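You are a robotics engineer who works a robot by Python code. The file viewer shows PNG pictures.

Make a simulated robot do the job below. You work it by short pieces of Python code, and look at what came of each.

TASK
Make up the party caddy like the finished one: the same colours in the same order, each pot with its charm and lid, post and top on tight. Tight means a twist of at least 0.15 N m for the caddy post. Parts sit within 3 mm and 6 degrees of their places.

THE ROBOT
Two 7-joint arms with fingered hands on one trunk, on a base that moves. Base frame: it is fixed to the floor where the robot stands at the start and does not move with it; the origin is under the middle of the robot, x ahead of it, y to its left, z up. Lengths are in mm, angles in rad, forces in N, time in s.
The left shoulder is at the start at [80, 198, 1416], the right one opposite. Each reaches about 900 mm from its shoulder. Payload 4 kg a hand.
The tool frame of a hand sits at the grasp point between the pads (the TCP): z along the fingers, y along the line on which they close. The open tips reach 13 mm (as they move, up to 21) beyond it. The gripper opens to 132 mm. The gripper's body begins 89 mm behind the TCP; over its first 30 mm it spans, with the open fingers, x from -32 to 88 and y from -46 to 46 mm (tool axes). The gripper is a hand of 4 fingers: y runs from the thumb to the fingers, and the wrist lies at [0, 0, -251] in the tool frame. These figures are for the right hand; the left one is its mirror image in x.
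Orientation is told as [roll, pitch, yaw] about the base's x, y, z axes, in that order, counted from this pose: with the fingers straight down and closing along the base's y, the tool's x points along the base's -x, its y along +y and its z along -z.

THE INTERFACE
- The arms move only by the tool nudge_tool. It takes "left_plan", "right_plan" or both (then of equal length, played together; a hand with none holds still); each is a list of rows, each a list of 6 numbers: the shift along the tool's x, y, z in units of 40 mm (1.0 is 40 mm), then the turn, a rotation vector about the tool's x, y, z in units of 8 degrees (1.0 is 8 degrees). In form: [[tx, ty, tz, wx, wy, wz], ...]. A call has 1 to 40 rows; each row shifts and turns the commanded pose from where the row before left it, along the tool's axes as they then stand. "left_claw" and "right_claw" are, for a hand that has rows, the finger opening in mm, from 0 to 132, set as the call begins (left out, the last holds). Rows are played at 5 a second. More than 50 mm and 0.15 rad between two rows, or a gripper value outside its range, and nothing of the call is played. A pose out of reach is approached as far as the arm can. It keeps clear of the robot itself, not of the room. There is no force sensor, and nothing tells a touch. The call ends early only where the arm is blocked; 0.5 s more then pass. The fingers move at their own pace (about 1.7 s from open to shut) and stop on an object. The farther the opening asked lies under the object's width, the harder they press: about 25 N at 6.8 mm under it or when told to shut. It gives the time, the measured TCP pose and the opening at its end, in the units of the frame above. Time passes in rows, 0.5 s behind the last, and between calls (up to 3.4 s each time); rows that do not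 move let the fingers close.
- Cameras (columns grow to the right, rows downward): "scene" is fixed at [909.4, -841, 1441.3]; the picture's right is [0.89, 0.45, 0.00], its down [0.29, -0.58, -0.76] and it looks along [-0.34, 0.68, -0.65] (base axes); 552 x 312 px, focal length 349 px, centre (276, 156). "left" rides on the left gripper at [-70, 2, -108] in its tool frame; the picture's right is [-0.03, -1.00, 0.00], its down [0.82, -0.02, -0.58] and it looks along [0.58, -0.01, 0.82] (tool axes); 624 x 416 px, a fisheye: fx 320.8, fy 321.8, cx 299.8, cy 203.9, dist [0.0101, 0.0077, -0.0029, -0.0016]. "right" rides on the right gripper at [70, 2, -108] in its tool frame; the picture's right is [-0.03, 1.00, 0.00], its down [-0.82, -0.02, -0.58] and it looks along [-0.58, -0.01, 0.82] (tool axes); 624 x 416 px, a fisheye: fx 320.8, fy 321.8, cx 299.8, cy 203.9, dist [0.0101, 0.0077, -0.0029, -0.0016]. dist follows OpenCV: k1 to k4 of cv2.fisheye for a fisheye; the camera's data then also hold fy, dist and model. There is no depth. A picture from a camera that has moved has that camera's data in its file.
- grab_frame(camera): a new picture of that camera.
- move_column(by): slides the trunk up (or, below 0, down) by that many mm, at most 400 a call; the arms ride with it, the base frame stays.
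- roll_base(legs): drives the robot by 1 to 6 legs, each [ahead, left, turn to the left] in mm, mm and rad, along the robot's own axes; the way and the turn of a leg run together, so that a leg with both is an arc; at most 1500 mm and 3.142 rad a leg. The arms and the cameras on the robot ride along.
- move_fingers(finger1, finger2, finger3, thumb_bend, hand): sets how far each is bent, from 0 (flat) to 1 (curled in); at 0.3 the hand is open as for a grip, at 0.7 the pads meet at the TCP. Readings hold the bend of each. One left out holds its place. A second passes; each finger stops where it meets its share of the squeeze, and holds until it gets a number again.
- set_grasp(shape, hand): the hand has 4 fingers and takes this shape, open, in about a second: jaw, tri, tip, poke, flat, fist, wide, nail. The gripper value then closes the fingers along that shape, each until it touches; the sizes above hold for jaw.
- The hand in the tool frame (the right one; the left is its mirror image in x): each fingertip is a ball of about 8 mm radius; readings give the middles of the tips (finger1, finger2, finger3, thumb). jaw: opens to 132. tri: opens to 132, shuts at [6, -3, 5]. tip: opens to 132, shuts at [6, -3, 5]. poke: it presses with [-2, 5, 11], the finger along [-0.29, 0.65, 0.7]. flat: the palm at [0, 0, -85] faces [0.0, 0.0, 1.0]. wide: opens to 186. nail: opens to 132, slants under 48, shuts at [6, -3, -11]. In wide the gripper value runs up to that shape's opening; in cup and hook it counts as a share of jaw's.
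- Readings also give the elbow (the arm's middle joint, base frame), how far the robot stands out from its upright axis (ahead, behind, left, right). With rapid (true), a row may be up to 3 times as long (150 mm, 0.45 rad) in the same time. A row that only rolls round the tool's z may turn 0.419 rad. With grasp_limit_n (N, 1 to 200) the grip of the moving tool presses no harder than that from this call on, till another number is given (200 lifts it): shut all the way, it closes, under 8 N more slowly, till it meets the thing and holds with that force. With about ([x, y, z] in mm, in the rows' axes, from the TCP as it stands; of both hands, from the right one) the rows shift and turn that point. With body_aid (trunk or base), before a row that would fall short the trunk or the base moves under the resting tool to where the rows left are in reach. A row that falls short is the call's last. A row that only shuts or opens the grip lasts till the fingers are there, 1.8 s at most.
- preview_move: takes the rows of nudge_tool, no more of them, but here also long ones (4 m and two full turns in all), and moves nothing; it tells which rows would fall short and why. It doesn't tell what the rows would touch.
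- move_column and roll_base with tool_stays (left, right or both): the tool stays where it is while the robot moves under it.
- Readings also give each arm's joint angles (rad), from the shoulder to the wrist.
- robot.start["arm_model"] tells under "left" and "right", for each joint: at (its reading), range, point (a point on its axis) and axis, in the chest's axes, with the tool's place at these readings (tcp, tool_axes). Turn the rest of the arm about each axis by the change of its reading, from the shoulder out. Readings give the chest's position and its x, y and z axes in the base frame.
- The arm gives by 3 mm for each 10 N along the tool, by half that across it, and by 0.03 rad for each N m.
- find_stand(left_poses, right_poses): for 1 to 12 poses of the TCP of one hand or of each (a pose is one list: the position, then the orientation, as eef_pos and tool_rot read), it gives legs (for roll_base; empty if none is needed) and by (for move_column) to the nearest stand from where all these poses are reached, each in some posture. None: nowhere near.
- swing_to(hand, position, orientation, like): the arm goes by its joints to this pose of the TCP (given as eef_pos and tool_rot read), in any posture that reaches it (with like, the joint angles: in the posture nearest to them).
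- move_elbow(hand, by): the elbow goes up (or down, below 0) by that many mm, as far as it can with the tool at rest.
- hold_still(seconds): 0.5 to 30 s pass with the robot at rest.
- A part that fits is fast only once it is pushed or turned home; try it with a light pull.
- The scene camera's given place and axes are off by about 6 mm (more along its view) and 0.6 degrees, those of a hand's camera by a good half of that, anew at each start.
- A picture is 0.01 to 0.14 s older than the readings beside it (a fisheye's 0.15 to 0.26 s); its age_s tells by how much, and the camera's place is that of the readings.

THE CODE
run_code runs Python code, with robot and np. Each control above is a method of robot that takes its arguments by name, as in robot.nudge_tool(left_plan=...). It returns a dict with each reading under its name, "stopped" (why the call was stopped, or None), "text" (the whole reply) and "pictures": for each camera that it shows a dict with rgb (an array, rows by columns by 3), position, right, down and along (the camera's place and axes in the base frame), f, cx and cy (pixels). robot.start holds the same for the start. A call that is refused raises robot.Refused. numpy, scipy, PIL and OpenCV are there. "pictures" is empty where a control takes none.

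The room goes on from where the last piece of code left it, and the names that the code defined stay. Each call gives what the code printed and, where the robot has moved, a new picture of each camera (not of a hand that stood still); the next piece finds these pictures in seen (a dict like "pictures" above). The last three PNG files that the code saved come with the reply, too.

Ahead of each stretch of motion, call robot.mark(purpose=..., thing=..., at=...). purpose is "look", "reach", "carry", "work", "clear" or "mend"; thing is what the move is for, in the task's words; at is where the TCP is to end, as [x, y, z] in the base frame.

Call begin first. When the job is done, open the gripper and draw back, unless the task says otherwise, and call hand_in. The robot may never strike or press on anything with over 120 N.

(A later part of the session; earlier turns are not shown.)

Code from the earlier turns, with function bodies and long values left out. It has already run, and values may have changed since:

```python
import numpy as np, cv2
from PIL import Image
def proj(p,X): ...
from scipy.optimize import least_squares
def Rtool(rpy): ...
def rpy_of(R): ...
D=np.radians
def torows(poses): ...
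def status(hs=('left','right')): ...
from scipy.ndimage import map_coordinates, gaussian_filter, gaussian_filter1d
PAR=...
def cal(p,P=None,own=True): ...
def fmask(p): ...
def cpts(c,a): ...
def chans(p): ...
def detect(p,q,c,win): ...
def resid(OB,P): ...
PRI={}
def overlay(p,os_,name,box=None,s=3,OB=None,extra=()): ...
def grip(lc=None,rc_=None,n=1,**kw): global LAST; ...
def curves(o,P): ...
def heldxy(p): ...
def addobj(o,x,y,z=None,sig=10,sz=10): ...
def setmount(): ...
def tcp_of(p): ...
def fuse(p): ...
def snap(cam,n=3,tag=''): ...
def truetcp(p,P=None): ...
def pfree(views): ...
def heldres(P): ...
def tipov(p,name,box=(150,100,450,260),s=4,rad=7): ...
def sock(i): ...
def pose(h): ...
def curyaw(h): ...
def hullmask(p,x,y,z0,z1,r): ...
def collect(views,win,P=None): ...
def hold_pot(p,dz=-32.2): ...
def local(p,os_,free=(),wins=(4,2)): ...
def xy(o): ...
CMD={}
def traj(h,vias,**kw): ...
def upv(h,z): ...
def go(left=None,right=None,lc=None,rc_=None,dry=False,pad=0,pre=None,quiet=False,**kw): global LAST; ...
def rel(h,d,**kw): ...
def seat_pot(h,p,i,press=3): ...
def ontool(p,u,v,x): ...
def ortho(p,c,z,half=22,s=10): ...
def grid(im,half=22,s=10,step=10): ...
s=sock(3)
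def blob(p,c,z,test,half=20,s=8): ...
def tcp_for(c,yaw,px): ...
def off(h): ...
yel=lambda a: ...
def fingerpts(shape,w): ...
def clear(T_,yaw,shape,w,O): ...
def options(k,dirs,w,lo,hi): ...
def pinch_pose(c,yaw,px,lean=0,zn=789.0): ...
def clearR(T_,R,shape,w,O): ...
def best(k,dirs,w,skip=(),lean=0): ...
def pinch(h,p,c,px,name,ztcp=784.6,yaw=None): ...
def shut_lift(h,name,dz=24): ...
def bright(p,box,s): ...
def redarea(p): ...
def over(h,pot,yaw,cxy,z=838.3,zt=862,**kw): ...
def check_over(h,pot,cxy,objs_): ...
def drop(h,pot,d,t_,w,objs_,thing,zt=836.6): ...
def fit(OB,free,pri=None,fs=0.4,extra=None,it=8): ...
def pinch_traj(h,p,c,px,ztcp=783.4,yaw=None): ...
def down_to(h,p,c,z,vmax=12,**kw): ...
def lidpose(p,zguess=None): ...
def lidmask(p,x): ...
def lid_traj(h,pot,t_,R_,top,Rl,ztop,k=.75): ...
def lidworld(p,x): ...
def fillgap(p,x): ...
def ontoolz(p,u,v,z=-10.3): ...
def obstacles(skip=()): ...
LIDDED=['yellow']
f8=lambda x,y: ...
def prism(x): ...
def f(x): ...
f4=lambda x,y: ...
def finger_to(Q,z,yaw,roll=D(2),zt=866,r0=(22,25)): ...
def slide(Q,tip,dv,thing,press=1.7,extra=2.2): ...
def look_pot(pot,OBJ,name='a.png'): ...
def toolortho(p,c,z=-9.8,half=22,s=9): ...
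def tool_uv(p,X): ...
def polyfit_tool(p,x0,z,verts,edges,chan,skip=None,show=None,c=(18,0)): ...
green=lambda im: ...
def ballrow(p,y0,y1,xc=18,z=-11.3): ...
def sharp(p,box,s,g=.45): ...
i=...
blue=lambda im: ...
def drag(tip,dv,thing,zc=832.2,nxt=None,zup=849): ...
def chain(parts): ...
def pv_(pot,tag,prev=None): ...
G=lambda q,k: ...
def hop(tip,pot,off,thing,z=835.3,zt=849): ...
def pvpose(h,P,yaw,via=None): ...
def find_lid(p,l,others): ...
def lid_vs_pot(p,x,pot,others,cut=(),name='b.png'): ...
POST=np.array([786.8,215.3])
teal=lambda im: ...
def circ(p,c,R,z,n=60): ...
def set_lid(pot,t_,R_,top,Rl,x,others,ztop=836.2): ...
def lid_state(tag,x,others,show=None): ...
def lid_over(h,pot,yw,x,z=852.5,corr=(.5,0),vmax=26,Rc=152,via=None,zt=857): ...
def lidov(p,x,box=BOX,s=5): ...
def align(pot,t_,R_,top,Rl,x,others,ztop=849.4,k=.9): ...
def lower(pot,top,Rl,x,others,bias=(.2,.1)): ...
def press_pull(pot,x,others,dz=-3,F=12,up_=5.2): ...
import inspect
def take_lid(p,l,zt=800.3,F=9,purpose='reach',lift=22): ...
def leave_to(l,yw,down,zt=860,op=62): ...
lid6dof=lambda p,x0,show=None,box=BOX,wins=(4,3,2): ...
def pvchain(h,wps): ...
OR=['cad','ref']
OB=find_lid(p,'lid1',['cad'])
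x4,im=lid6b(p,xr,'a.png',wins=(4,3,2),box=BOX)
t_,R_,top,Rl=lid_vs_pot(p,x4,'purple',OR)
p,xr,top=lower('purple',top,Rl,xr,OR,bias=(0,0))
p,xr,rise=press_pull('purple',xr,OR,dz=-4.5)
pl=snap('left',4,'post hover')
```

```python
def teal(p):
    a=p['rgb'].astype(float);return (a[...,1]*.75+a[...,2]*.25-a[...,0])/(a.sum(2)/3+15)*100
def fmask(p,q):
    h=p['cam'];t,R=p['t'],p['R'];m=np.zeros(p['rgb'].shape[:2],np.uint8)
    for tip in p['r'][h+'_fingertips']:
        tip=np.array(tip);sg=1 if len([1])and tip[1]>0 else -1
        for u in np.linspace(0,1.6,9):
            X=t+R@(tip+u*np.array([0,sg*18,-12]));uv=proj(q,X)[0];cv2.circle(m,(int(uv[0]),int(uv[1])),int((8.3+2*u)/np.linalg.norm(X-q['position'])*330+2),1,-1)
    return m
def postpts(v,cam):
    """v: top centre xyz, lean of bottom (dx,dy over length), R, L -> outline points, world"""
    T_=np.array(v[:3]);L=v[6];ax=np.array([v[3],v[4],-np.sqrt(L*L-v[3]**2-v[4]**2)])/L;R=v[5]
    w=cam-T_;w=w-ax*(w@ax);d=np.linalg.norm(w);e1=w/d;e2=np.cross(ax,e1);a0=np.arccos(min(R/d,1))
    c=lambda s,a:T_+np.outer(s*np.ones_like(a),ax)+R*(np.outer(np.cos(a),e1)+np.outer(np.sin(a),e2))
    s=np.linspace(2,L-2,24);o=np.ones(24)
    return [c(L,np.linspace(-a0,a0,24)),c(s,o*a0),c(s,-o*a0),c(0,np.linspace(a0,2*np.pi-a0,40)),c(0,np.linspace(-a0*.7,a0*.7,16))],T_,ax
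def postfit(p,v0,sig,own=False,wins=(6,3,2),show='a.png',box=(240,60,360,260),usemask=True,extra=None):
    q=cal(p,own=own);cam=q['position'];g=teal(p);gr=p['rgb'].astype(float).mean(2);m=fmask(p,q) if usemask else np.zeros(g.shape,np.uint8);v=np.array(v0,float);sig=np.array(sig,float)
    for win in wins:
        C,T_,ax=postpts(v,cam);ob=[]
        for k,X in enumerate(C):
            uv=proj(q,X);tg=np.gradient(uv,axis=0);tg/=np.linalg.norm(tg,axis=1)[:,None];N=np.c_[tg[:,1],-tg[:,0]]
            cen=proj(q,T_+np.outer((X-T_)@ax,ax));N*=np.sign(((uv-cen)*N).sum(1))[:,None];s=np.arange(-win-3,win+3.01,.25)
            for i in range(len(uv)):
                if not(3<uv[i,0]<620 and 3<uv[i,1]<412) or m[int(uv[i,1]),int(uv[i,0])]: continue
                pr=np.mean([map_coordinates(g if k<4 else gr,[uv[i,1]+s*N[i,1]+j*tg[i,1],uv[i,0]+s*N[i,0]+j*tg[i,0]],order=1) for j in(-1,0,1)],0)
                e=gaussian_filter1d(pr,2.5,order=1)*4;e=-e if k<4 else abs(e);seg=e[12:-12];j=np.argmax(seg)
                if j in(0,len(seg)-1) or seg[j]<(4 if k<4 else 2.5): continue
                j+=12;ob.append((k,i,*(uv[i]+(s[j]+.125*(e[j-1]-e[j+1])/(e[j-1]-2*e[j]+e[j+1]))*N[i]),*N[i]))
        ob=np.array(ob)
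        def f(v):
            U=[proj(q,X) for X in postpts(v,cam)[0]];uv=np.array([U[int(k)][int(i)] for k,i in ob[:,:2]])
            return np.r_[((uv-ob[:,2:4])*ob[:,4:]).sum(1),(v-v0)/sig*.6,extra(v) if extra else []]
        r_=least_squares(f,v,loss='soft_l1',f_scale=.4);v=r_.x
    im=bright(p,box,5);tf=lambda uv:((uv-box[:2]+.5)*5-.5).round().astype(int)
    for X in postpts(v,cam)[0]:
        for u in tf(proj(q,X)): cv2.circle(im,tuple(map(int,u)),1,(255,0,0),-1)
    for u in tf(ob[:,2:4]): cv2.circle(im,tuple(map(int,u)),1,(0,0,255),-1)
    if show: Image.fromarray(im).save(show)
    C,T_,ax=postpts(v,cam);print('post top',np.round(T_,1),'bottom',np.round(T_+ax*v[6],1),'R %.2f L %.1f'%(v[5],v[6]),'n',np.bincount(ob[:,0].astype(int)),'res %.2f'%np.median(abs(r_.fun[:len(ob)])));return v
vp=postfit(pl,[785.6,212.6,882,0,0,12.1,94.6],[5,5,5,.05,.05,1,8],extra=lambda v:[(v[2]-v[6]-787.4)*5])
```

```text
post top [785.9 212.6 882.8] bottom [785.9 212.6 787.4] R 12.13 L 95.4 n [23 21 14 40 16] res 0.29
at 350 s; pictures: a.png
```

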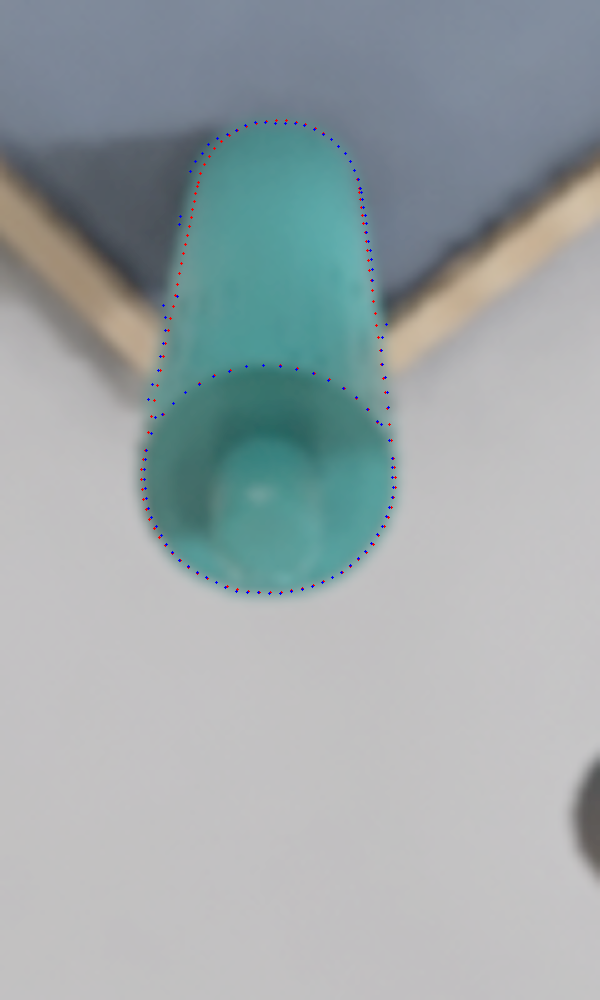

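```python
PICS={k:v for k,v in globals().items() if isinstance(v,dict) and 'rgb' in v and 'cam' in v and k[0] in 'lr' and k[1:].isdigit()}
def views(X,maxn=8,minel=0,maxd=420):
    o=[]
    for k,v in PICS.items():
        q=cal(v);d=np.array(X)-q['position'];n=np.linalg.norm(d)
        if d@q['along']<.35*n or n>maxd: continue
        uv=proj(q,X)[0]
        if 25<uv[0]<600 and 25<uv[1]<370: o.append((k,round(n),round(np.degrees(np.arcsin(-d[2]/n))),uv.round()))
    return o
def crops(X,names,half=45,size=300,pts=None):
    ims=[]
    for k in names:
        v=PICS[k];q=cal(v);uv=proj(q,X)[0];hw=half/np.linalg.norm(np.array(X)-q['position'])*330;s=size/(2*hw)
        M=np.array([[s,0,size/2-s*uv[0]],[0,s,size/2-s*uv[1]]]);im=cv2.warpAffine(v['rgb'],M,(size,size),flags=cv2.INTER_CUBIC);im=(255*(im/255.)**.6).astype(np.uint8)
        if pts is not None:
            for u in proj(q,pts(q))*s+M[:,2]: cv2.circle(im,(int(round(u[0])),int(round(u[1]))),1,(255,255,0),-1)
        cv2.putText(im,k,(3,14),0,.5,(255,0,0),1);ims.append(im)
    while len(ims)%4: ims.append(np.zeros_like(ims[0]))
    return np.vstack([np.hstack(ims[i:i+4]) for i in range(0,len(ims),4)])
V=views([785.9,212.6,840]);print([(a,b,c) for a,b,c,d in V])
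names=[a for a,b,c,d in sorted(V,key=lambda z:z[1])][:16]
Image.fromarray(crops([785.9,212.6,840],names,half=65,size=380,pts=lambda q:np.vstack([c[::3] for c in postpts(vp,q['position'])[0]]))).save('a.png')
V=views([542.6,84.7,895]);print([(a,b,c) for a,b,c,d in V])
names=[a for a,b,c,d in sorted(V,key=lambda z:z[1])][:12]
Image.fromarray(crops([542.6,84.7,890],names,half=40,size=380)).save('b.png')
```

```text
[('l12', 164, 44), ('r15', 362, 14), ('l13', 164, 43), ('l14', 151, 38), ('l15', 141, 23), ('l16', 140, 23), ('l17', 155, 33), ('l51', 193, 69)]
[('l1', 262, 51), ('l2', 356, 48), ('l3', 271, 28), ('l6', 244, 24)]
at 350 s; pictures: a.png, b.png
```

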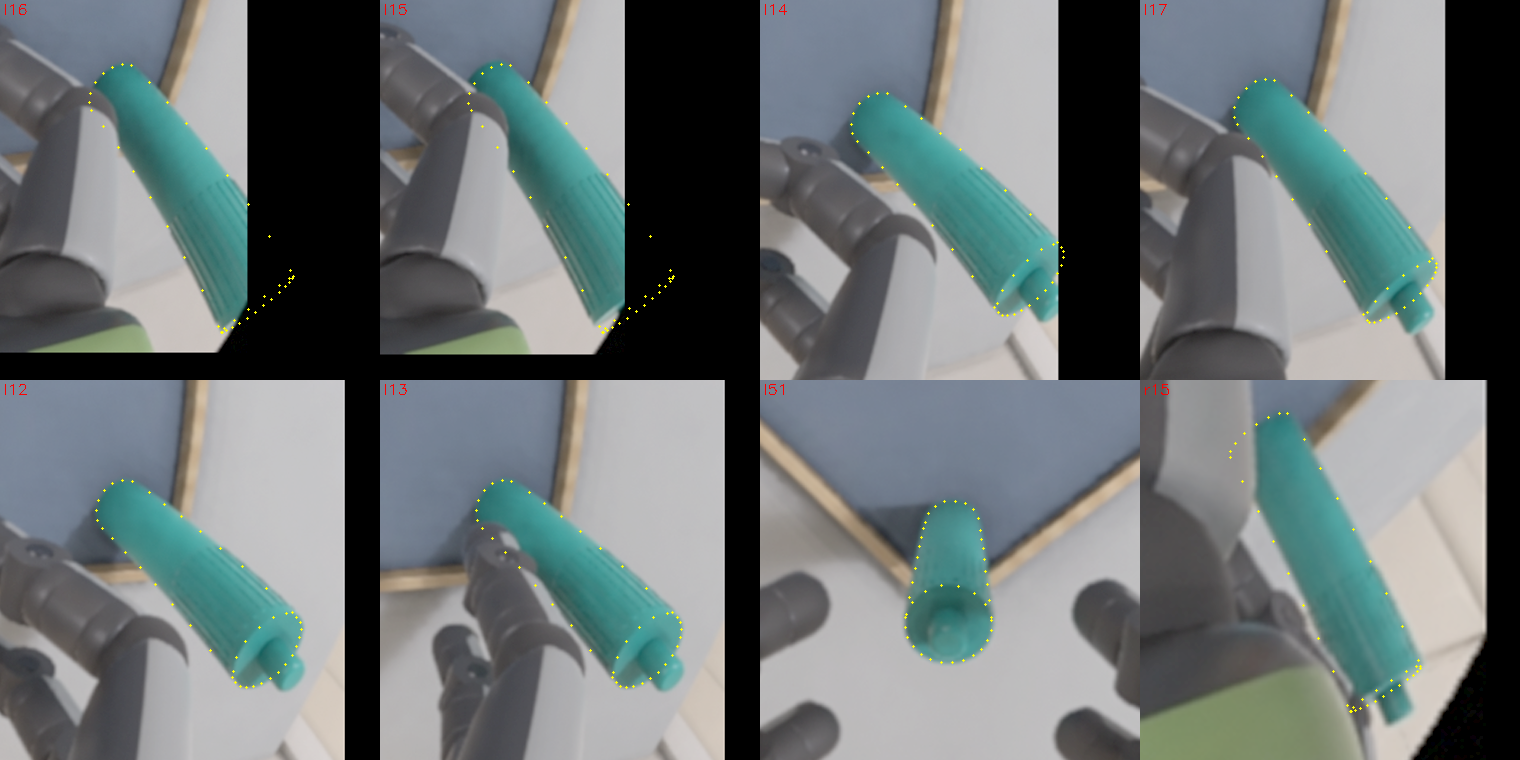

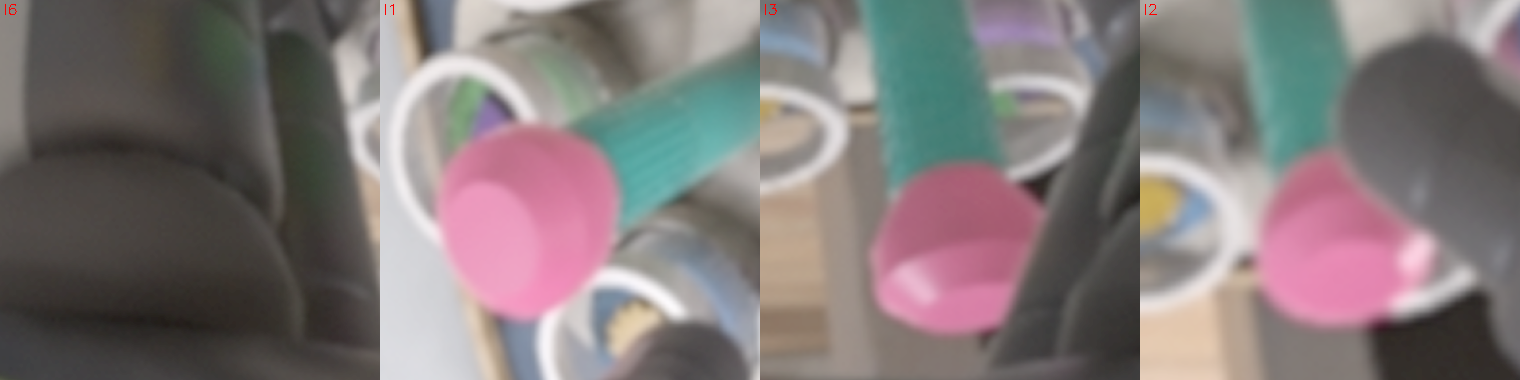

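```python
res=[]
for k in ['l12','l17','l14']:
    q=cal(PICS[k]);uv=proj(q,[785.9,212.6,840])[0].astype(int)
    res.append(postfit(PICS[k],[785.6,212.6,880.4,0,0,12.3,93],[1,1,5,.05,.05,1,8],own=True,extra=lambda v:[(v[2]-v[6]-787.4)*5],show=None,box=(400,50,624,300)))
vp=postfit(pl,[785.6,212.6,880.4,0,0,12.3,93],[5,5,5,.05,.05,1,.05],extra=lambda v:[(v[2]-v[6]-787.4)*5])
```

```text
post top [785.7 213.2 882.6] bottom [785.7 213.2 787.4] R 12.21 L 95.2 n [24 24 15 32 13] res 0.25
post top [785.6 212.7 882.4] bottom [785.6 212.7 787.4] R 12.06 L 95.0 n [24 23 22 32 13] res 0.25
post top [785.6 212.6 882.4] bottom [785.6 212.6 787.4] R 12.12 L 95.0 n [24 22 24 17 10] res 0.27
post top [786.5 213.5 880.4] bottom [786.5 212.7 787.4] R 12.44 L 93.0 n [24 20 24 40 16] res 0.45
at 350 s; pictures: a.png
```

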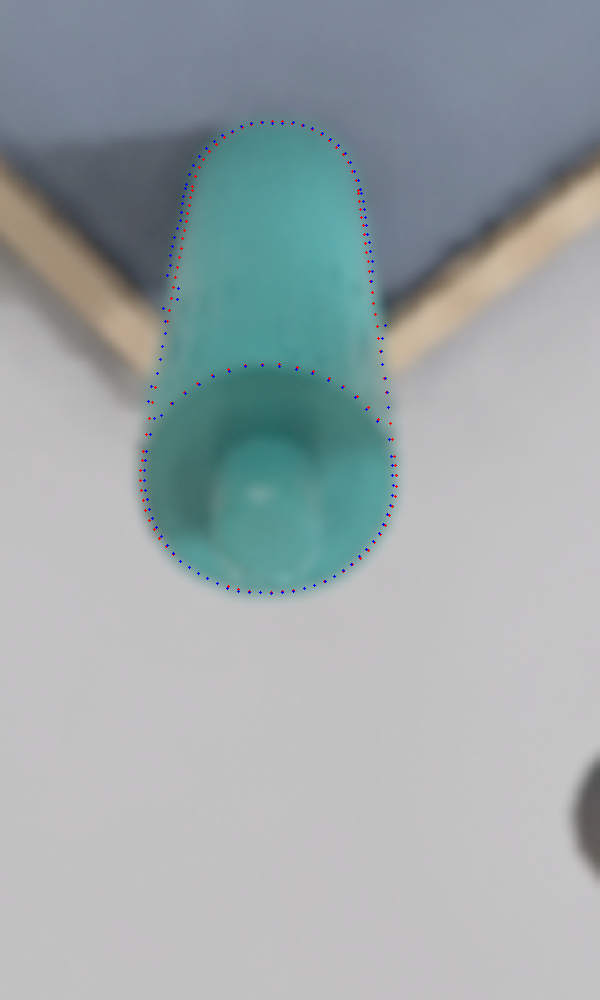

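```python
vp=np.array([785.7,212.7,882.5,0,0,12.15,95.1]);KN=np.array([758.7,-350.5])
P0=CMD['right'][0];robot.mark(purpose='clear',thing='lid',at=[float(P0[0]),float(P0[1]),839])
go(right=rel('right',[0,0,-6],vmax=4,acc=3),quiet=True);grip(rc_=58,n=1)
robot.mark(purpose='reach',thing='post',at=[785.7,212.7,858])
tl=traj('left',[[785.7,213.1,900],[785.7,213.1,858]],rad=8,vmax=9,acc=5)
tr_=traj('right',[upv('right',862),[*KN,862],[*KN,842]],yaw=D(10),rad=[(8,22),(30,18)],rot=(20,-15),vmax=40,acc=11)
go(left=tl,right=tr_,lc=34,rc_=48)
pl=snap('left',3,'around post');pk=snap('right',3,'knob hover')
v=postfit(pl,vp,[5,5,5,.05,.05,.1,.05],extra=lambda v:[(v[2]-v[6]-787.4)*2],box=(220,80,380,300))
print('post in tool',np.round(pl['R'].T@(np.r_[v[:2],pl['t'][2]-5]-pl['t']),1))
```

```text
right [522.4, -212.8, 838.9] [-0.002, 0.004, -0.906] w 57.9 tips [[18.1, 37.3, 4.6], [-18.3, 38.1, 5.7], [-18.4, -37.2, 4.8], [19.0, -36.0, 4.7]] q [-0.452, -0.679, 1.094, 1.546, 2.103, 2.573, 2.012]
t 351.9 chest z 1278.3 stopped None
12 rows; err {'left': [1.4, -1.2, -0.1], 'right': [0.8, 2.0, 0.1]}
left [787.1, 211.9, 857.9] [0.002, 0.001, -2.186] w 35.1 tips [[-18.0, 24.6, 5.0], [17.5, 25.2, 4.6], [17.3, -25.4, 5.3], [-17.7, -25.6, 5.0]] q [0.209, 0.932, -0.127, 0.949, 2.379, 2.178, 1.435]
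right [759.5, -348.5, 842.1] [-0.001, 0.001, 0.184] w 47.6 tips [[18.0, 32.0, 5.9], [-19.0, 31.8, 5.9], [-18.2, -32.0, 4.5], [18.6, -31.6, 5.1]] q [0.077, 0.059, 1.04, 0.672, 2.358, 2.213, 0.649]
t 354.9 chest z 1282.1 stopped None
post top [785.5 212.6 882.7] bottom [785.5 212.6 787.6] R 12.17 L 95.1 n [24 21 18 31 16] res 0.33
post in tool [-0.5 -1.   5. ]
at 355 s; pictures: scene, right, left, a.png
```

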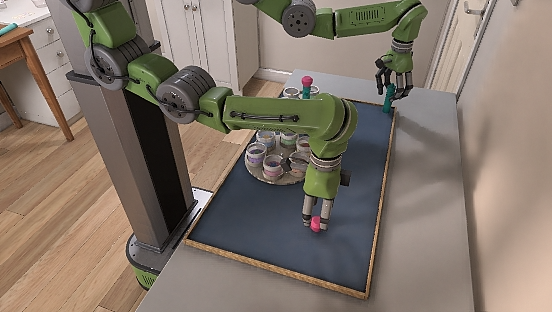

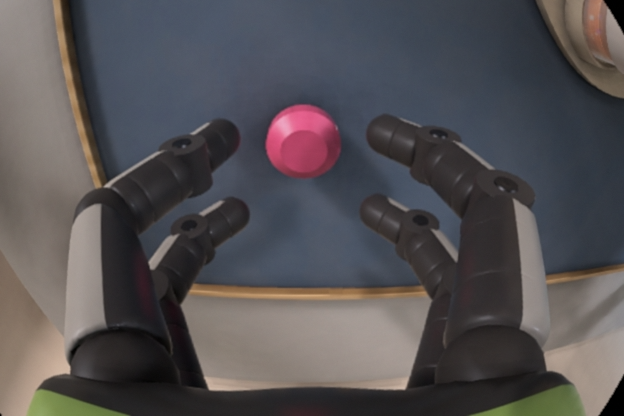

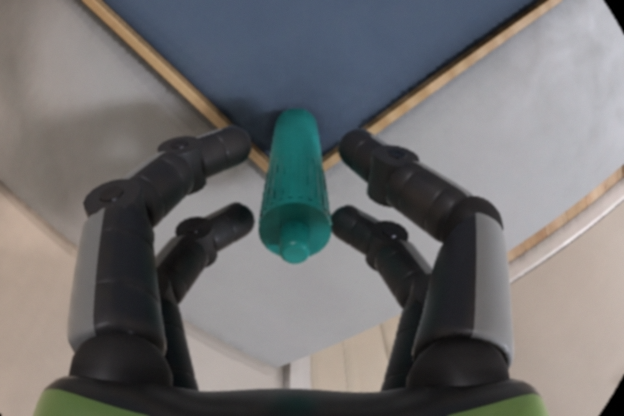

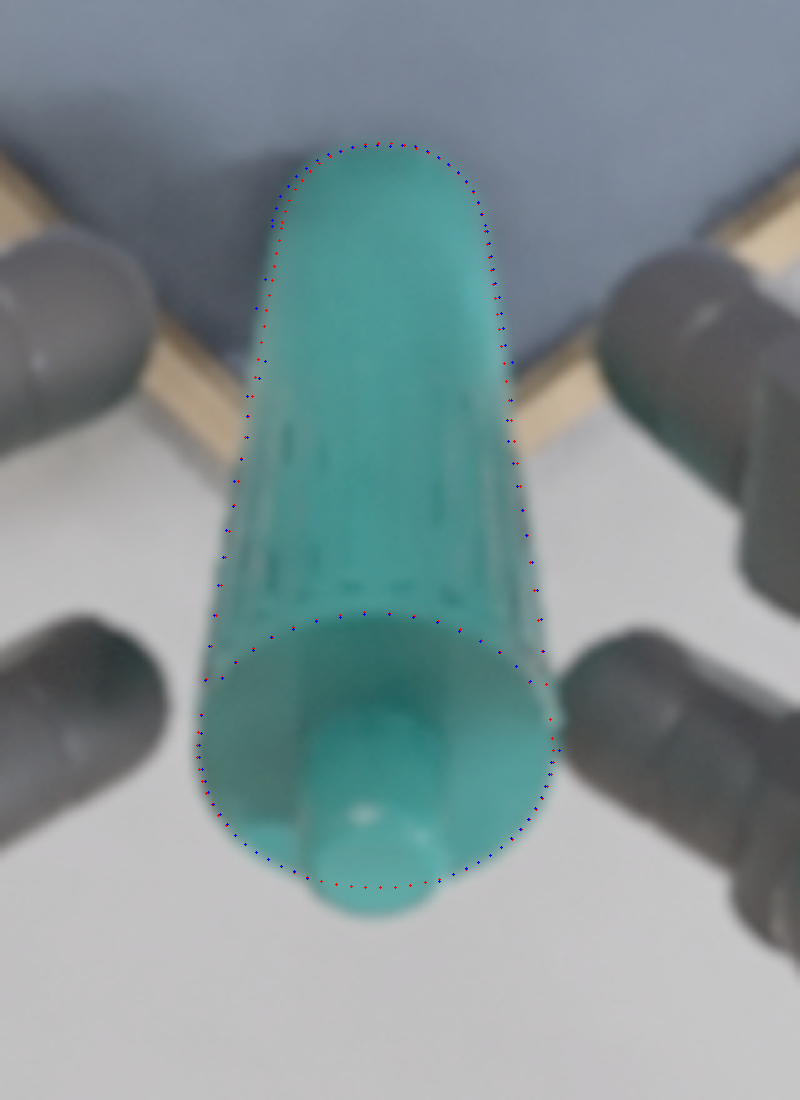

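```python
grip(lc=0,n=3,grasp_limit_n=200)
pl=snap('left',3,'post gripped');print(pl['r']['left_fingertips'],{k:v for k,v in pl['r'].items() if 'bend' in k})
v=postfit(pl,v,[5,5,5,5,5,.1,.05],extra=lambda v:[(v[2]-v[6]-787.4)*2],box=(220,80,380,300))
def intool(p,v):
    C,T_,ax=postpts(v,np.zeros(3));a=p['R'].T@(T_-p['t']);b=p['R'].T@(T_+ax*v[6]-p['t']);m=a+(b-a)*(5-a[2])/(b[2]-a[2]);print('in tool: top',np.round(a,1),'at balls',np.round(m,1),'bottom',np.round(b,1));return a,b
intool(pl,v)
```

```text
left [787.4, 211.9, 857.5] [0.002, 0.001, -2.186] w 0.4 tips [[-18.4, 5.8, 5.7], [18.1, 5.5, 3.5], [18.4, -5.3, 3.7], [-18.9, -3.9, 3.6]] q [0.209, 0.932, -0.127, 0.949, 2.379, 2.178, 1.435]
t 357.3 chest z 1282.1 stopped None
[[-18.4, 5.8, 5.7], [18.1, 5.5, 3.5], [18.4, -5.3, 3.7], [-18.9, -3.9, 3.6]] {'left_bend': [0.71, 0.72, 0.72, 0.7], 'right_bend': [0.55, 0.55, 0.55, 0.55]}
post top [788.3 212.8 882.5] bottom [786.4 213.  787.4] R 12.18 L 95.1 n [22  1  6 10] res 0.25
in tool: top [  1.1   1.  -24.8] at balls [0.8 0.5 5. ] bottom [ 0.  -0.8 70.3]
at 357 s; pictures: scene, left, a.png
```

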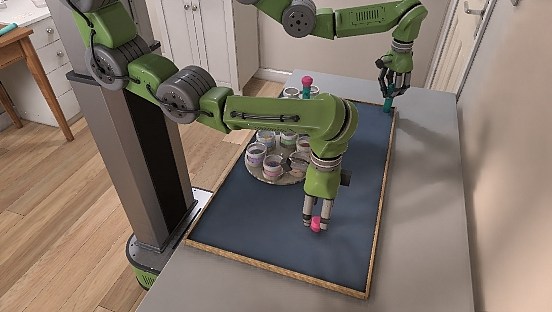

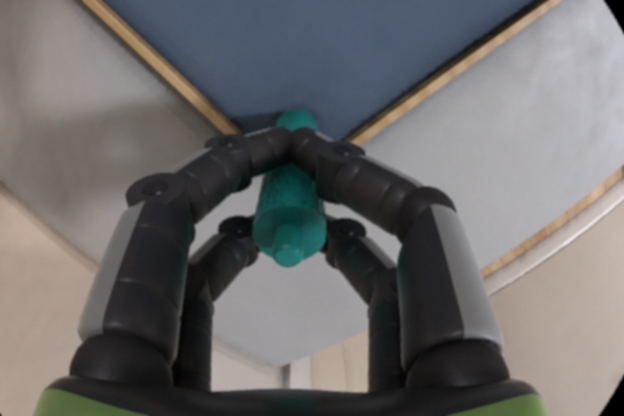

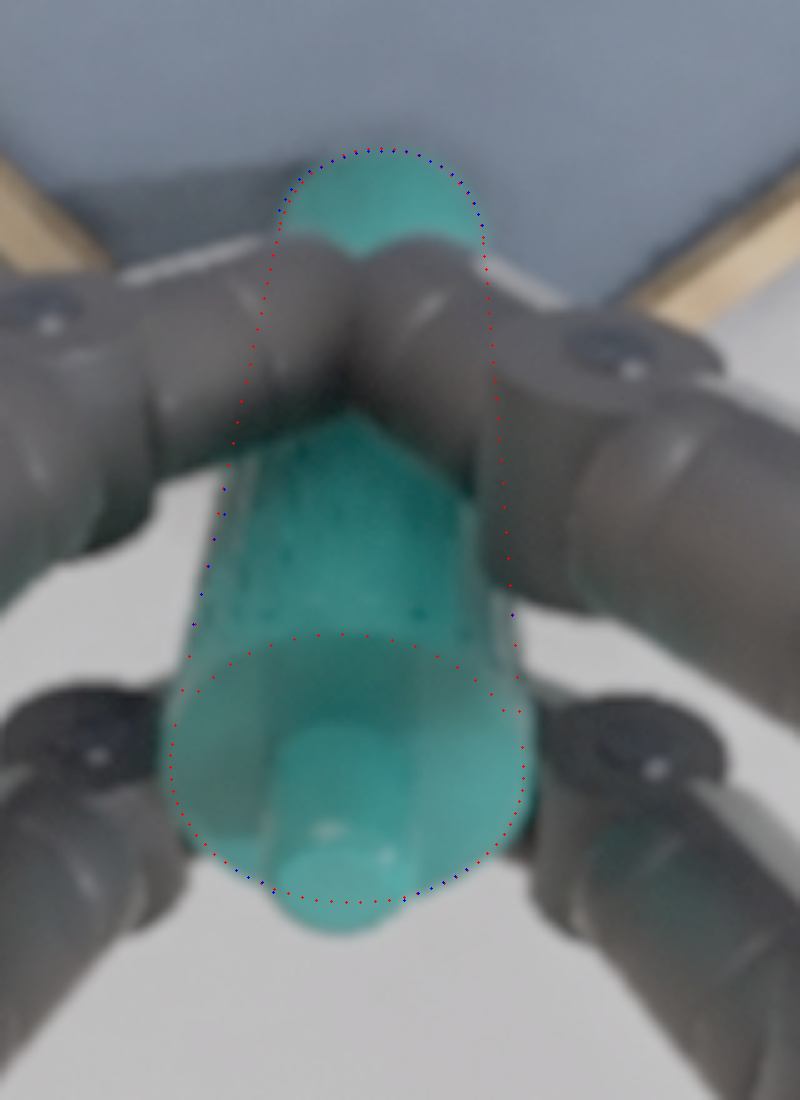

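```python
def fmask(p,q):
    h=p['cam'];t,R=p['t'],p['R'];m=np.zeros(p['rgb'].shape[:2],np.uint8);cx=(R.T@(q['position']-t))[0]
    for k,tip in enumerate(p['r'][h+'_fingertips']):
        tip=np.array(tip);sg=1 if k<2 else -1
        if tip[0]*cx<0: continue
        for u in np.linspace(0,1.6,9):
            X=t+R@(tip+u*np.array([0,sg*20,-12]));uv=proj(q,X)[0];cv2.circle(m,(int(uv[0]),int(uv[1])),int((8.3+2*u)/np.linalg.norm(X-q['position'])*330+2),1,-1)
    return m
v=postfit(pl,v,[5,5,5,5,5,.1,.05],extra=lambda v:[(v[2]-v[6]-787.4)*2],box=(220,80,380,300));intool(pl,v)
C0=xy('cad');y0=CMD['left'][1][2];print(np.degrees(y0))
for ys,ye in [(290,-50),(280,-70),(270,-40)]:
    print(ys,ye,pvchain('left',[(upv('left',922),y0,1),([*C0,922],D(ys),10),([*C0,876],D(ys),1),([*C0,868],D(ye),24)]))
print(robot.start['arm_model']['left'].keys() if isinstance(robot.start['arm_model']['left'],dict) else '')
print([j['range'] for j in robot.start['arm_model']['left']['joints']] if 'joints' in robot.start['arm_model']['left'] else robot.start['arm_model']['left'])
```

```text
post top [788.2 213.1 882.6] bottom [786.8 213.4 787.5] R 12.72 L 95.1 n [21  3  6 27 10] res 0.47
in tool: top [  1.3   0.8 -24.9] at balls [1.1 0.3 5. ] bottom [ 0.6 -0.7 70.2]
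235.0
290 -50 every row is in reach left 
280 -70 left hand would fall short: row 36 (row 36: joint 3, 7 at its end (1 is at the shoulder); short by 1.0 mm and 0.052 rad; another posture of the arm reaches the last pose; with body_aid the robot looks for a place from which the rows are in reach) left 
270 -40 every row is in reach left 
dict_keys(['at', 'range', 'point', 'axis', 'slides', 'tcp', 'tool_axes'])
{'at': [-0.40195, -0.51435, 1.0636, 1.46119, 1.99927, 2.69322, -2.31151], 'range': [[-1.8675, 1.8675], [-1.15192, 2.16421], [-0.45379, 1.65806], [0.03491, 2.56563], [-2.86234, 2.86234], [-2.86234, 2.86234], [-3.00197, 3.00197]], 'point': [[78.3, 198.0, 100.2], [78.4, 198.0, 0.2], [2.5, 230.3, -146.1], [111.6, 183.9, -270.4], [207.0, 143.3, -261.3], [379.7, 69.9, -172.8], [379.8, 69.9, -242.8]], 'axis': [[-0.0012, 0.0003, 1.0], [-0.3912, -0.9203, -0.0001], [-0.3912, -0.9203, -0.0001], [-0.3912, -0.9203, -0.0001], [-0.8322, 0.3538, -0.4268], [-0.585, 0.6395, 0.4989], [-0.0011, 0.001, 1.0]], 'slides': [False, False, False, False, False, False, False], 'tcp': [380.0, 69.7, -424.1], 'tool_axes': [[-1.0, -0.0002, -0.0011], [-0.0002, 1.0, -0.001], [0.0011, -0.001, -1.0]]}
at 357 s; pictures: scene, a.png
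```

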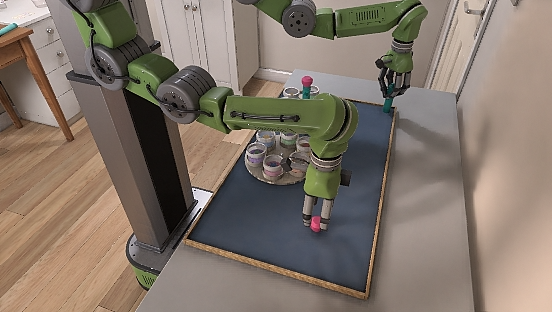

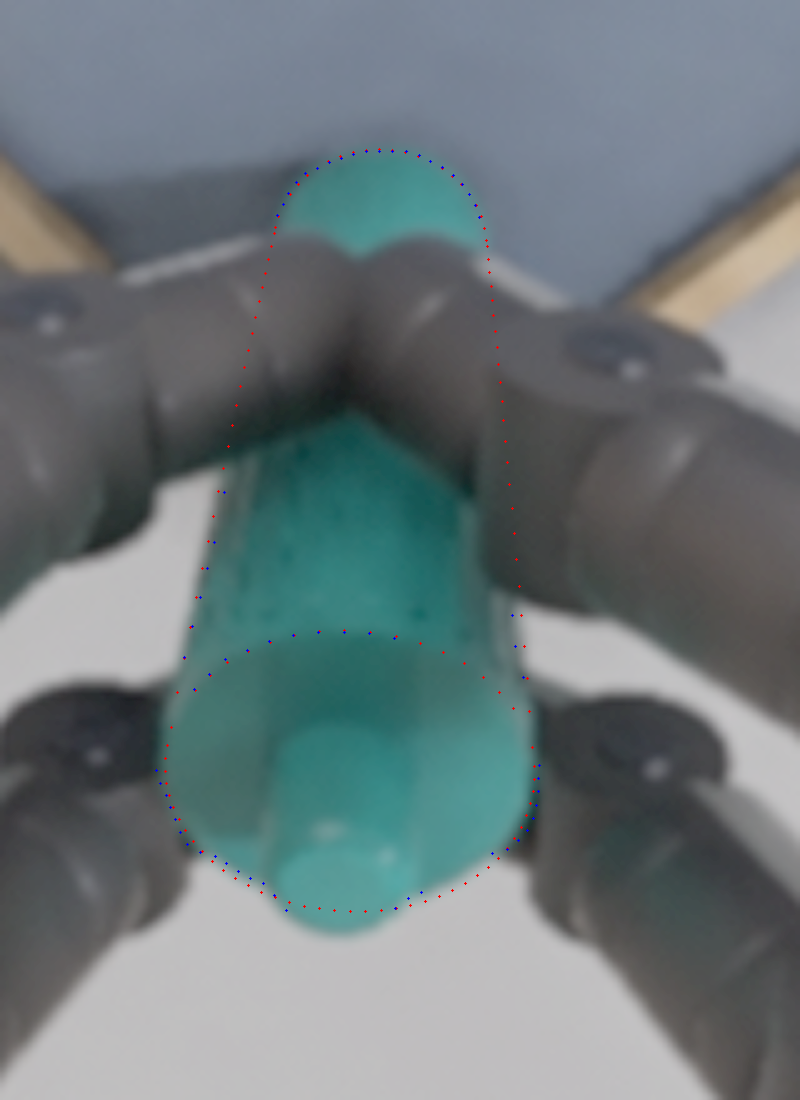

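```python
def teal(p):
    a=p['rgb'].astype(float);g=(a[...,1]*.75+a[...,2]*.25-a[...,0]);return g/np.percentile(g,99.5)*70
v=postfit(pl,[788.3,212.8,882.5,-1.9,.2,12.15,95.1],[5,5,5,5,5,.03,.05],extra=lambda v:[(v[2]-v[6]-787.4)*2],box=(220,80,380,300));ta,tb=intool(pl,v)
robot.mark(purpose='carry',thing='post',at=[786,213,884])
go(left=rel('left',[0,0,24],vmax=8,acc=3))
def held(p,ta,tb,**kw):
    A=p['t']+p['R']@ta;B=p['t']+p['R']@tb
    v=postfit(p,[*A,*(B-A)[:2],12.15,95.1],[5,5,5,5,5,.03,.05],box=(220,80,380,300),**kw);return intool(p,v)
pl=snap('left',3,'post lifted');ta,tb=held(pl,ta,tb);print(pl['r']['left_fingertips'])
```

```text
post top [787.5 211.5 884.4] bottom [786.  212.6 789.3] R 12.19 L 95.1 n [22  3  7 33 10] res 0.29
in tool: top [ -0.5   1.1 -26.7] at balls [-0.5  0.5  5. ] bottom [-0.5 -0.9 68.4]
5 rows; err {'left': [0.8, 0.4, 1.4]}
left [786.5, 213.5, 883.4] [0.002, 0.003, -2.184] w 0.4 tips [[-18.4, 5.8, 5.7], [18.1, 5.5, 3.5], [18.4, -5.3, 3.7], [-18.9, -3.9, 3.6]] q [0.211, 0.92, -0.086, 0.993, 2.302, 2.299, 1.356]
t 358.6 chest z 1282.1 stopped None
post top [787.1 211.5 911. ] bottom [785.9 213.1 816. ] R 12.16 L 95.1 n [22  5  6 34 11] res 0.36
in tool: top [ -1.2   1.1 -27.6] at balls [-1.1  0.3  5. ] bottom [-0.8 -1.1 67.5]
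[[-18.4, 5.8, 5.7], [18.1, 5.5, 3.5], [18.4, -5.3, 3.7], [-18.9, -3.9, 3.6]]
at 359 s; pictures: scene, left, a.png
```

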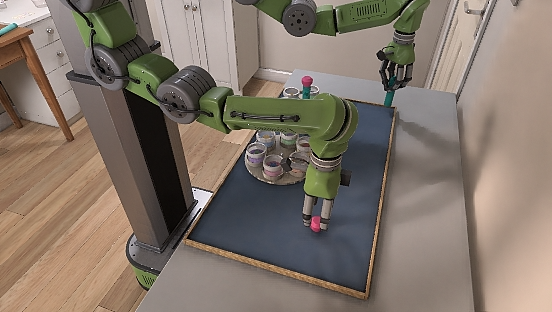

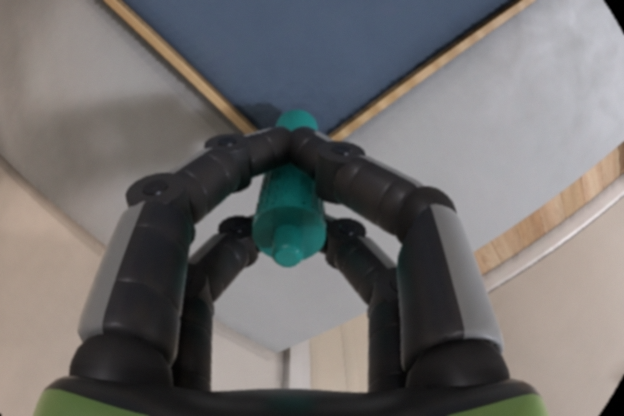

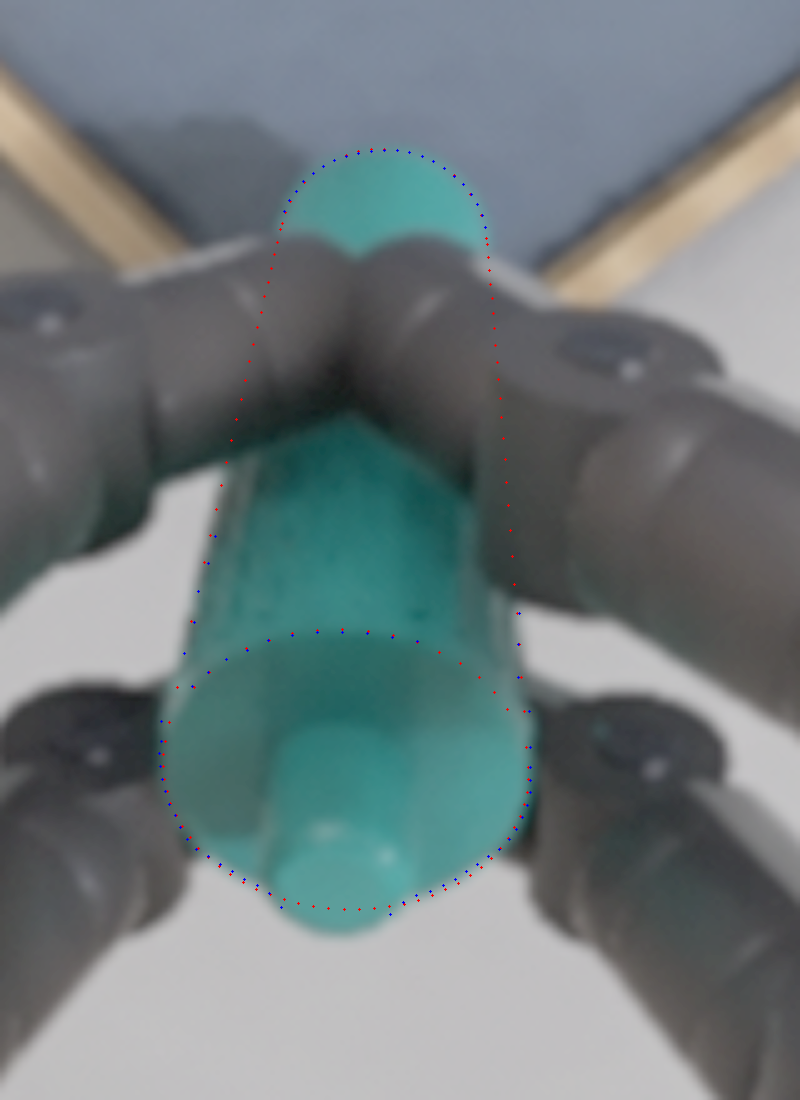

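```python
def held(p,ta,tb,zb=70.3,**kw):
    A=p['t']+p['R']@ta;B=p['t']+p['R']@tb
    ex=(lambda v:[((p['R'].T@(v[:3]-p['t']))[2]+95.1-zb)*30]) if zb else None
    v=postfit(p,[*A,*(B-A)[:2],12.15,95.1],[5,5,5,5,5,.3 if zb else .03,.05],box=(220,80,380,300),extra=ex,**kw);return intool(p,v)
ta,tb=held(pl,np.array([1,1,-24.8]),np.array([0,-.8,70.3]))
t=C0-(Rtool([0,0,D(288)])@tb)[:2];P0=CMD['left'][0][:2];u=(t-P0)/np.linalg.norm(t-P0)
robot.mark(purpose='carry',thing='post',at=[*t,876])
go(left=traj('left',[[*(P0+u*10),905],[*(P0+u*90),924],[*t,924],[*t,884]],yaw=D(288),rad=[10,30,(22,14)],rot=(15,-40),vmax=32,acc=7,vz=10))
pl=snap('left',3,'post over stud');ta,tb=held(pl,ta,tb)
```

```text
post top [788.5 213.4 908.3] bottom [786.7 214.3 813.2] R 12.61 L 95.1 n [21  5  7 34 11] res 0.32
in tool: top [  1.2   1.1 -24.8] at balls [1.  0.4 5. ] bottom [ 0.6 -1.1 70.3]
22 rows; err {'left': [0.4, 0.4, -1.3]}
left [579.0, -168.0, 882.7] [-0.005, 0.001, -1.26] w 0.4 tips [[-18.4, 5.8, 5.7], [18.1, 5.5, 3.5], [18.4, -5.3, 3.7], [-18.9, -3.9, 3.6]] q [-0.616, -0.229, 1.045, 1.225, 1.906, 2.798, 2.709]
t 364.0 chest z 1281.7 stopped None
post top [ 579.4 -166.2  908.1] bottom [ 576.5 -167.   813. ] R 12.67 L 95.1 n [21  3  4 32 11] res 0.27
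in tool: top [  0.9   1.4 -24.8] at balls [0.9 0.5 5. ] bottom [ 0.9 -1.4 70.3]
at 364 s; pictures: scene, left, a.png
```

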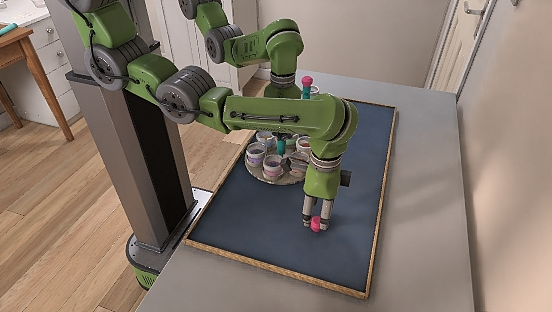

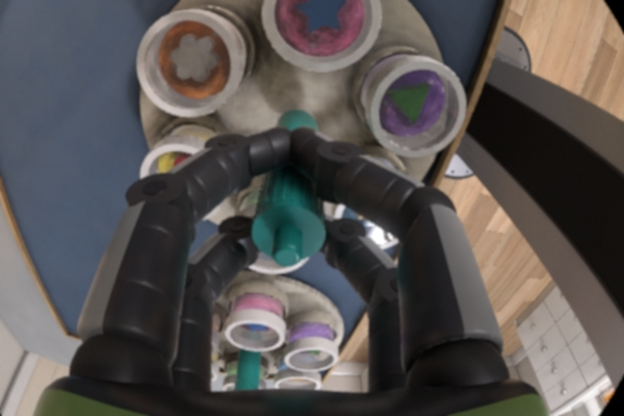

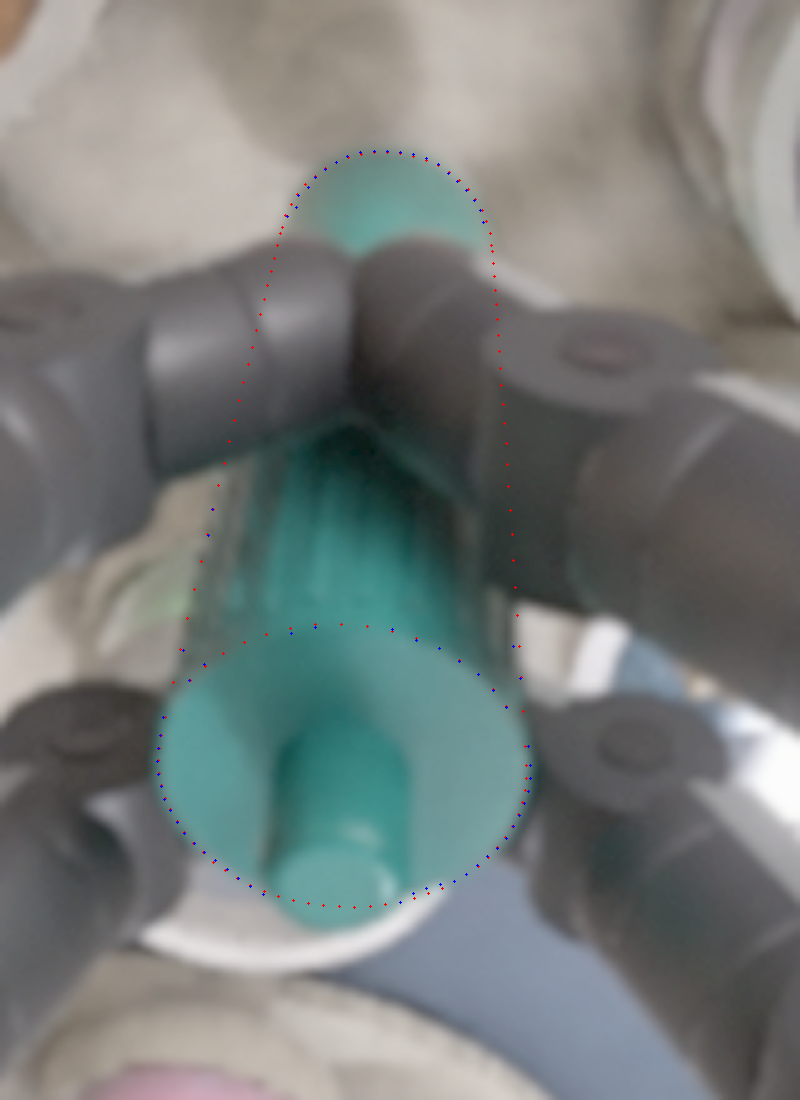

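```python
print(LIDDED)
V=views([*C0,801],maxd=260);print([(a,b,c) for a,b,c,d in V])
```

```text
['yellow', 'green', 'pink', 'orange']
[('r6', 185, 58), ('r7', 164, 53), ('r8', 163, 53), ('l7', 188, 59), ('l8', 167, 54), ('r10', 190, 59), ('r11', 163, 54), ('l10', 191, 58), ('l11', 168, 54), ('r13', 188, 59), ('r14', 162, 55), ('r16', 188, 59), ('r17', 162, 54), ('l18', 152, 73), ('l19', 152, 73), ('r20', 242, 29), ('r21', 230, 23), ('r22', 229, 23), ('r23', 241, 28), ('l30', 194, 59), ('r24', 241, 28), ('l35', 196, 57), ('l36', 181, 53), ('l37', 180, 52), ('l38', 183, 53), ('r25', 252, 28), ('r28', 251, 27), ('r40', 182, 61), ('r41', 193, 56), ('r42', 199, 56), ('r50', 184, 50), ('r51', 184, 50), ('r64', 184, 50), ('r65', 184, 50), ('r72', 210, 46), ('r73', 196, 46), ('r74', 194, 46), ('r75', 210, 51), ('r76', 208, 50), ('r77', 199, 48), ('r78', 196, 48), ('r79', 166, 63), ('r80', 163, 64), ('r81', 178, 66), ('r82', 177, 65), ('r83', 218, 43), ('r84', 226, 46), ('l47', 193, 58), ('l48', 181, 58), ('l49', 180, 57), ('l50', 184, 58), ('r88', 187, 59), ('r91', 189, 58), ('r92', 177, 56), ('r93', 189, 55), ('r94', 180, 53), ('r95', 181, 53), ('r96', 184, 54), ('r97', 226, 35), ('r98', 231, 37), ('r99', 185, 60), ('r100', 185, 60), ('r101', 177, 59), ('r102', 181, 59)]
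at 364 s; pictures: none, as the robot has not moved
```

```python
a_=np.linspace(0,6.283,14)
ring=lambda c,R,z:np.c_[c[0]+R*np.cos(a_),c[1]+R*np.sin(a_),np.full(len(a_),z)]
Image.fromarray(crops([*C0,801],['r7','l8','r11','l11','r14','r17','l18','r21','r22','r97','r93','r101'],half=18,size=380,pts=lambda q:np.vstack([ring(C0,4,806),ring(C0,4,796)]))).save('a.png')
LIDDED[:]=['yellow','green','pink','orange','blue','purple']
for n in LIDDED:
    for k,val in zip('xyz',(*xy('P_'+n),838.6)): PAR[f'L_{n}.{k}']=val;PRI[f'L_{n}.{k}']=(val,.5)
OB=local(pl,['cad','L_orange','L_pink','L_purple'],[],wins=(4,3,2));print([(b[1],len(b[3])) for b in OB])
overlay(pl,['cad','L_orange','L_pink','L_purple'],'b.png',(110,0,490,200),4,OB)
t_,R_=truetcp(pl);print('tcp',np.round(t_,1),np.round(pl['t'],1),np.round(rpy_of(R_),3),'bottom',np.round(t_+R_@tb,1),'balls',np.round(t_+R_@(ta+(tb-ta)*29.8/95.1),1),C0)
```

```text
Traceback (most recent call last):
  File "code213", line 7, in <module>
    OB=local(pl,['cad','L_orange','L_pink','L_purple'],[],wins=(4,3,2));print([(b[1],len(b[3])) for b in OB])
  File "code22", line 21, in local
    for w in wins: OB=collect(V,w);sg=fit(OB,list(free)+pfree(V),fs=0.4 if w<=2 else .8)
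                      ~~~~~~~^^^^^
  File "code22", line 8, in collect
    q=cal(p,P);chans(p);m0=p['_m']
               ~~~~~^^^
  File "code13", line 52, in chans
    f=p['rgb'].astype(float);p['_g']=f.mean(2);p['_s']=f.max(2)-f.min(2);p['_m']=fmask(p)
                                                                                 ~~~~~^^^
TypeError: fmask() missing 1 required positional argument: 'q'
at 364 s; pictures: a.png
```

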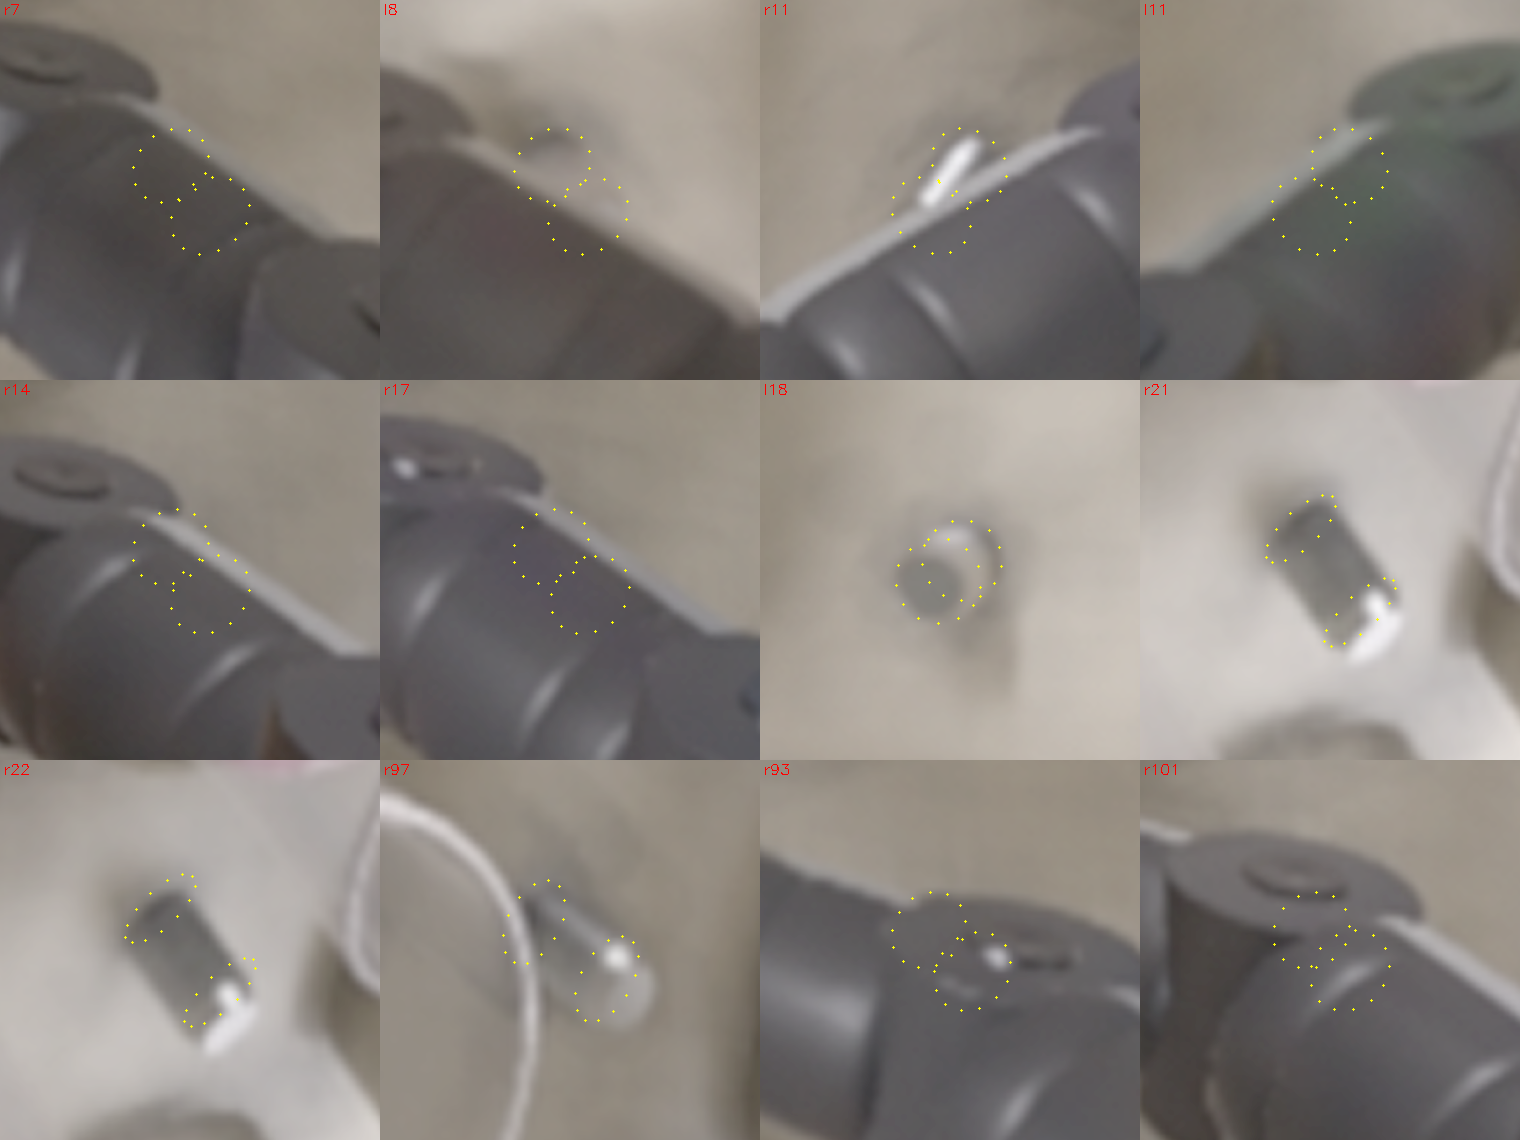

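```python
import linecache,re
fmask_near=fmask
srcs=[(k,''.join(v[2])) for k,v in linecache.cache.items() if k.startswith('code') and len(v)>2]
old=[(k,s) for k,s in srcs if 'def fmask(p)' in s];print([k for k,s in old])
s=old[-1][1];i=s.index('def fmask(p)');j=re.search(r'\n(?=\S)',s[i:]).start();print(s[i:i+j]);exec(s[i:i+j])
exec(inspect.getsource(postfit).replace('fmask(p,q)','fmask_near(p,q)'))
for k in('_g','_s','_m'): pl.pop(k,None)
OB=local(pl,['cad','L_orange','L_pink','L_purple'],[],wins=(4,3,2));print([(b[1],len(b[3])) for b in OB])
overlay(pl,['cad','L_orange','L_pink','L_purple'],'b.png',(110,0,490,200),4,OB)
t_,R_=truetcp(pl);print('tcp',np.round(t_,1),np.round(pl['t'],1),np.round(rpy_of(R_),3),'bottom',np.round(t_+R_@tb,1),'balls',np.round(t_+R_@(ta+(tb-ta)*29.8/95.1),1),C0)
```

```text
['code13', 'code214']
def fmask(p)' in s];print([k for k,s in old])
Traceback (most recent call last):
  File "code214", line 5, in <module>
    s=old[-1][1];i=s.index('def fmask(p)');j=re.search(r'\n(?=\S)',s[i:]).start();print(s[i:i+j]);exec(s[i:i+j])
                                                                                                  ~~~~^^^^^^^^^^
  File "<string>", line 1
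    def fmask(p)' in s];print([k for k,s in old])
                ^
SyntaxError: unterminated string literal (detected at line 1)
at 364 s; pictures: none, as the robot has not moved
```

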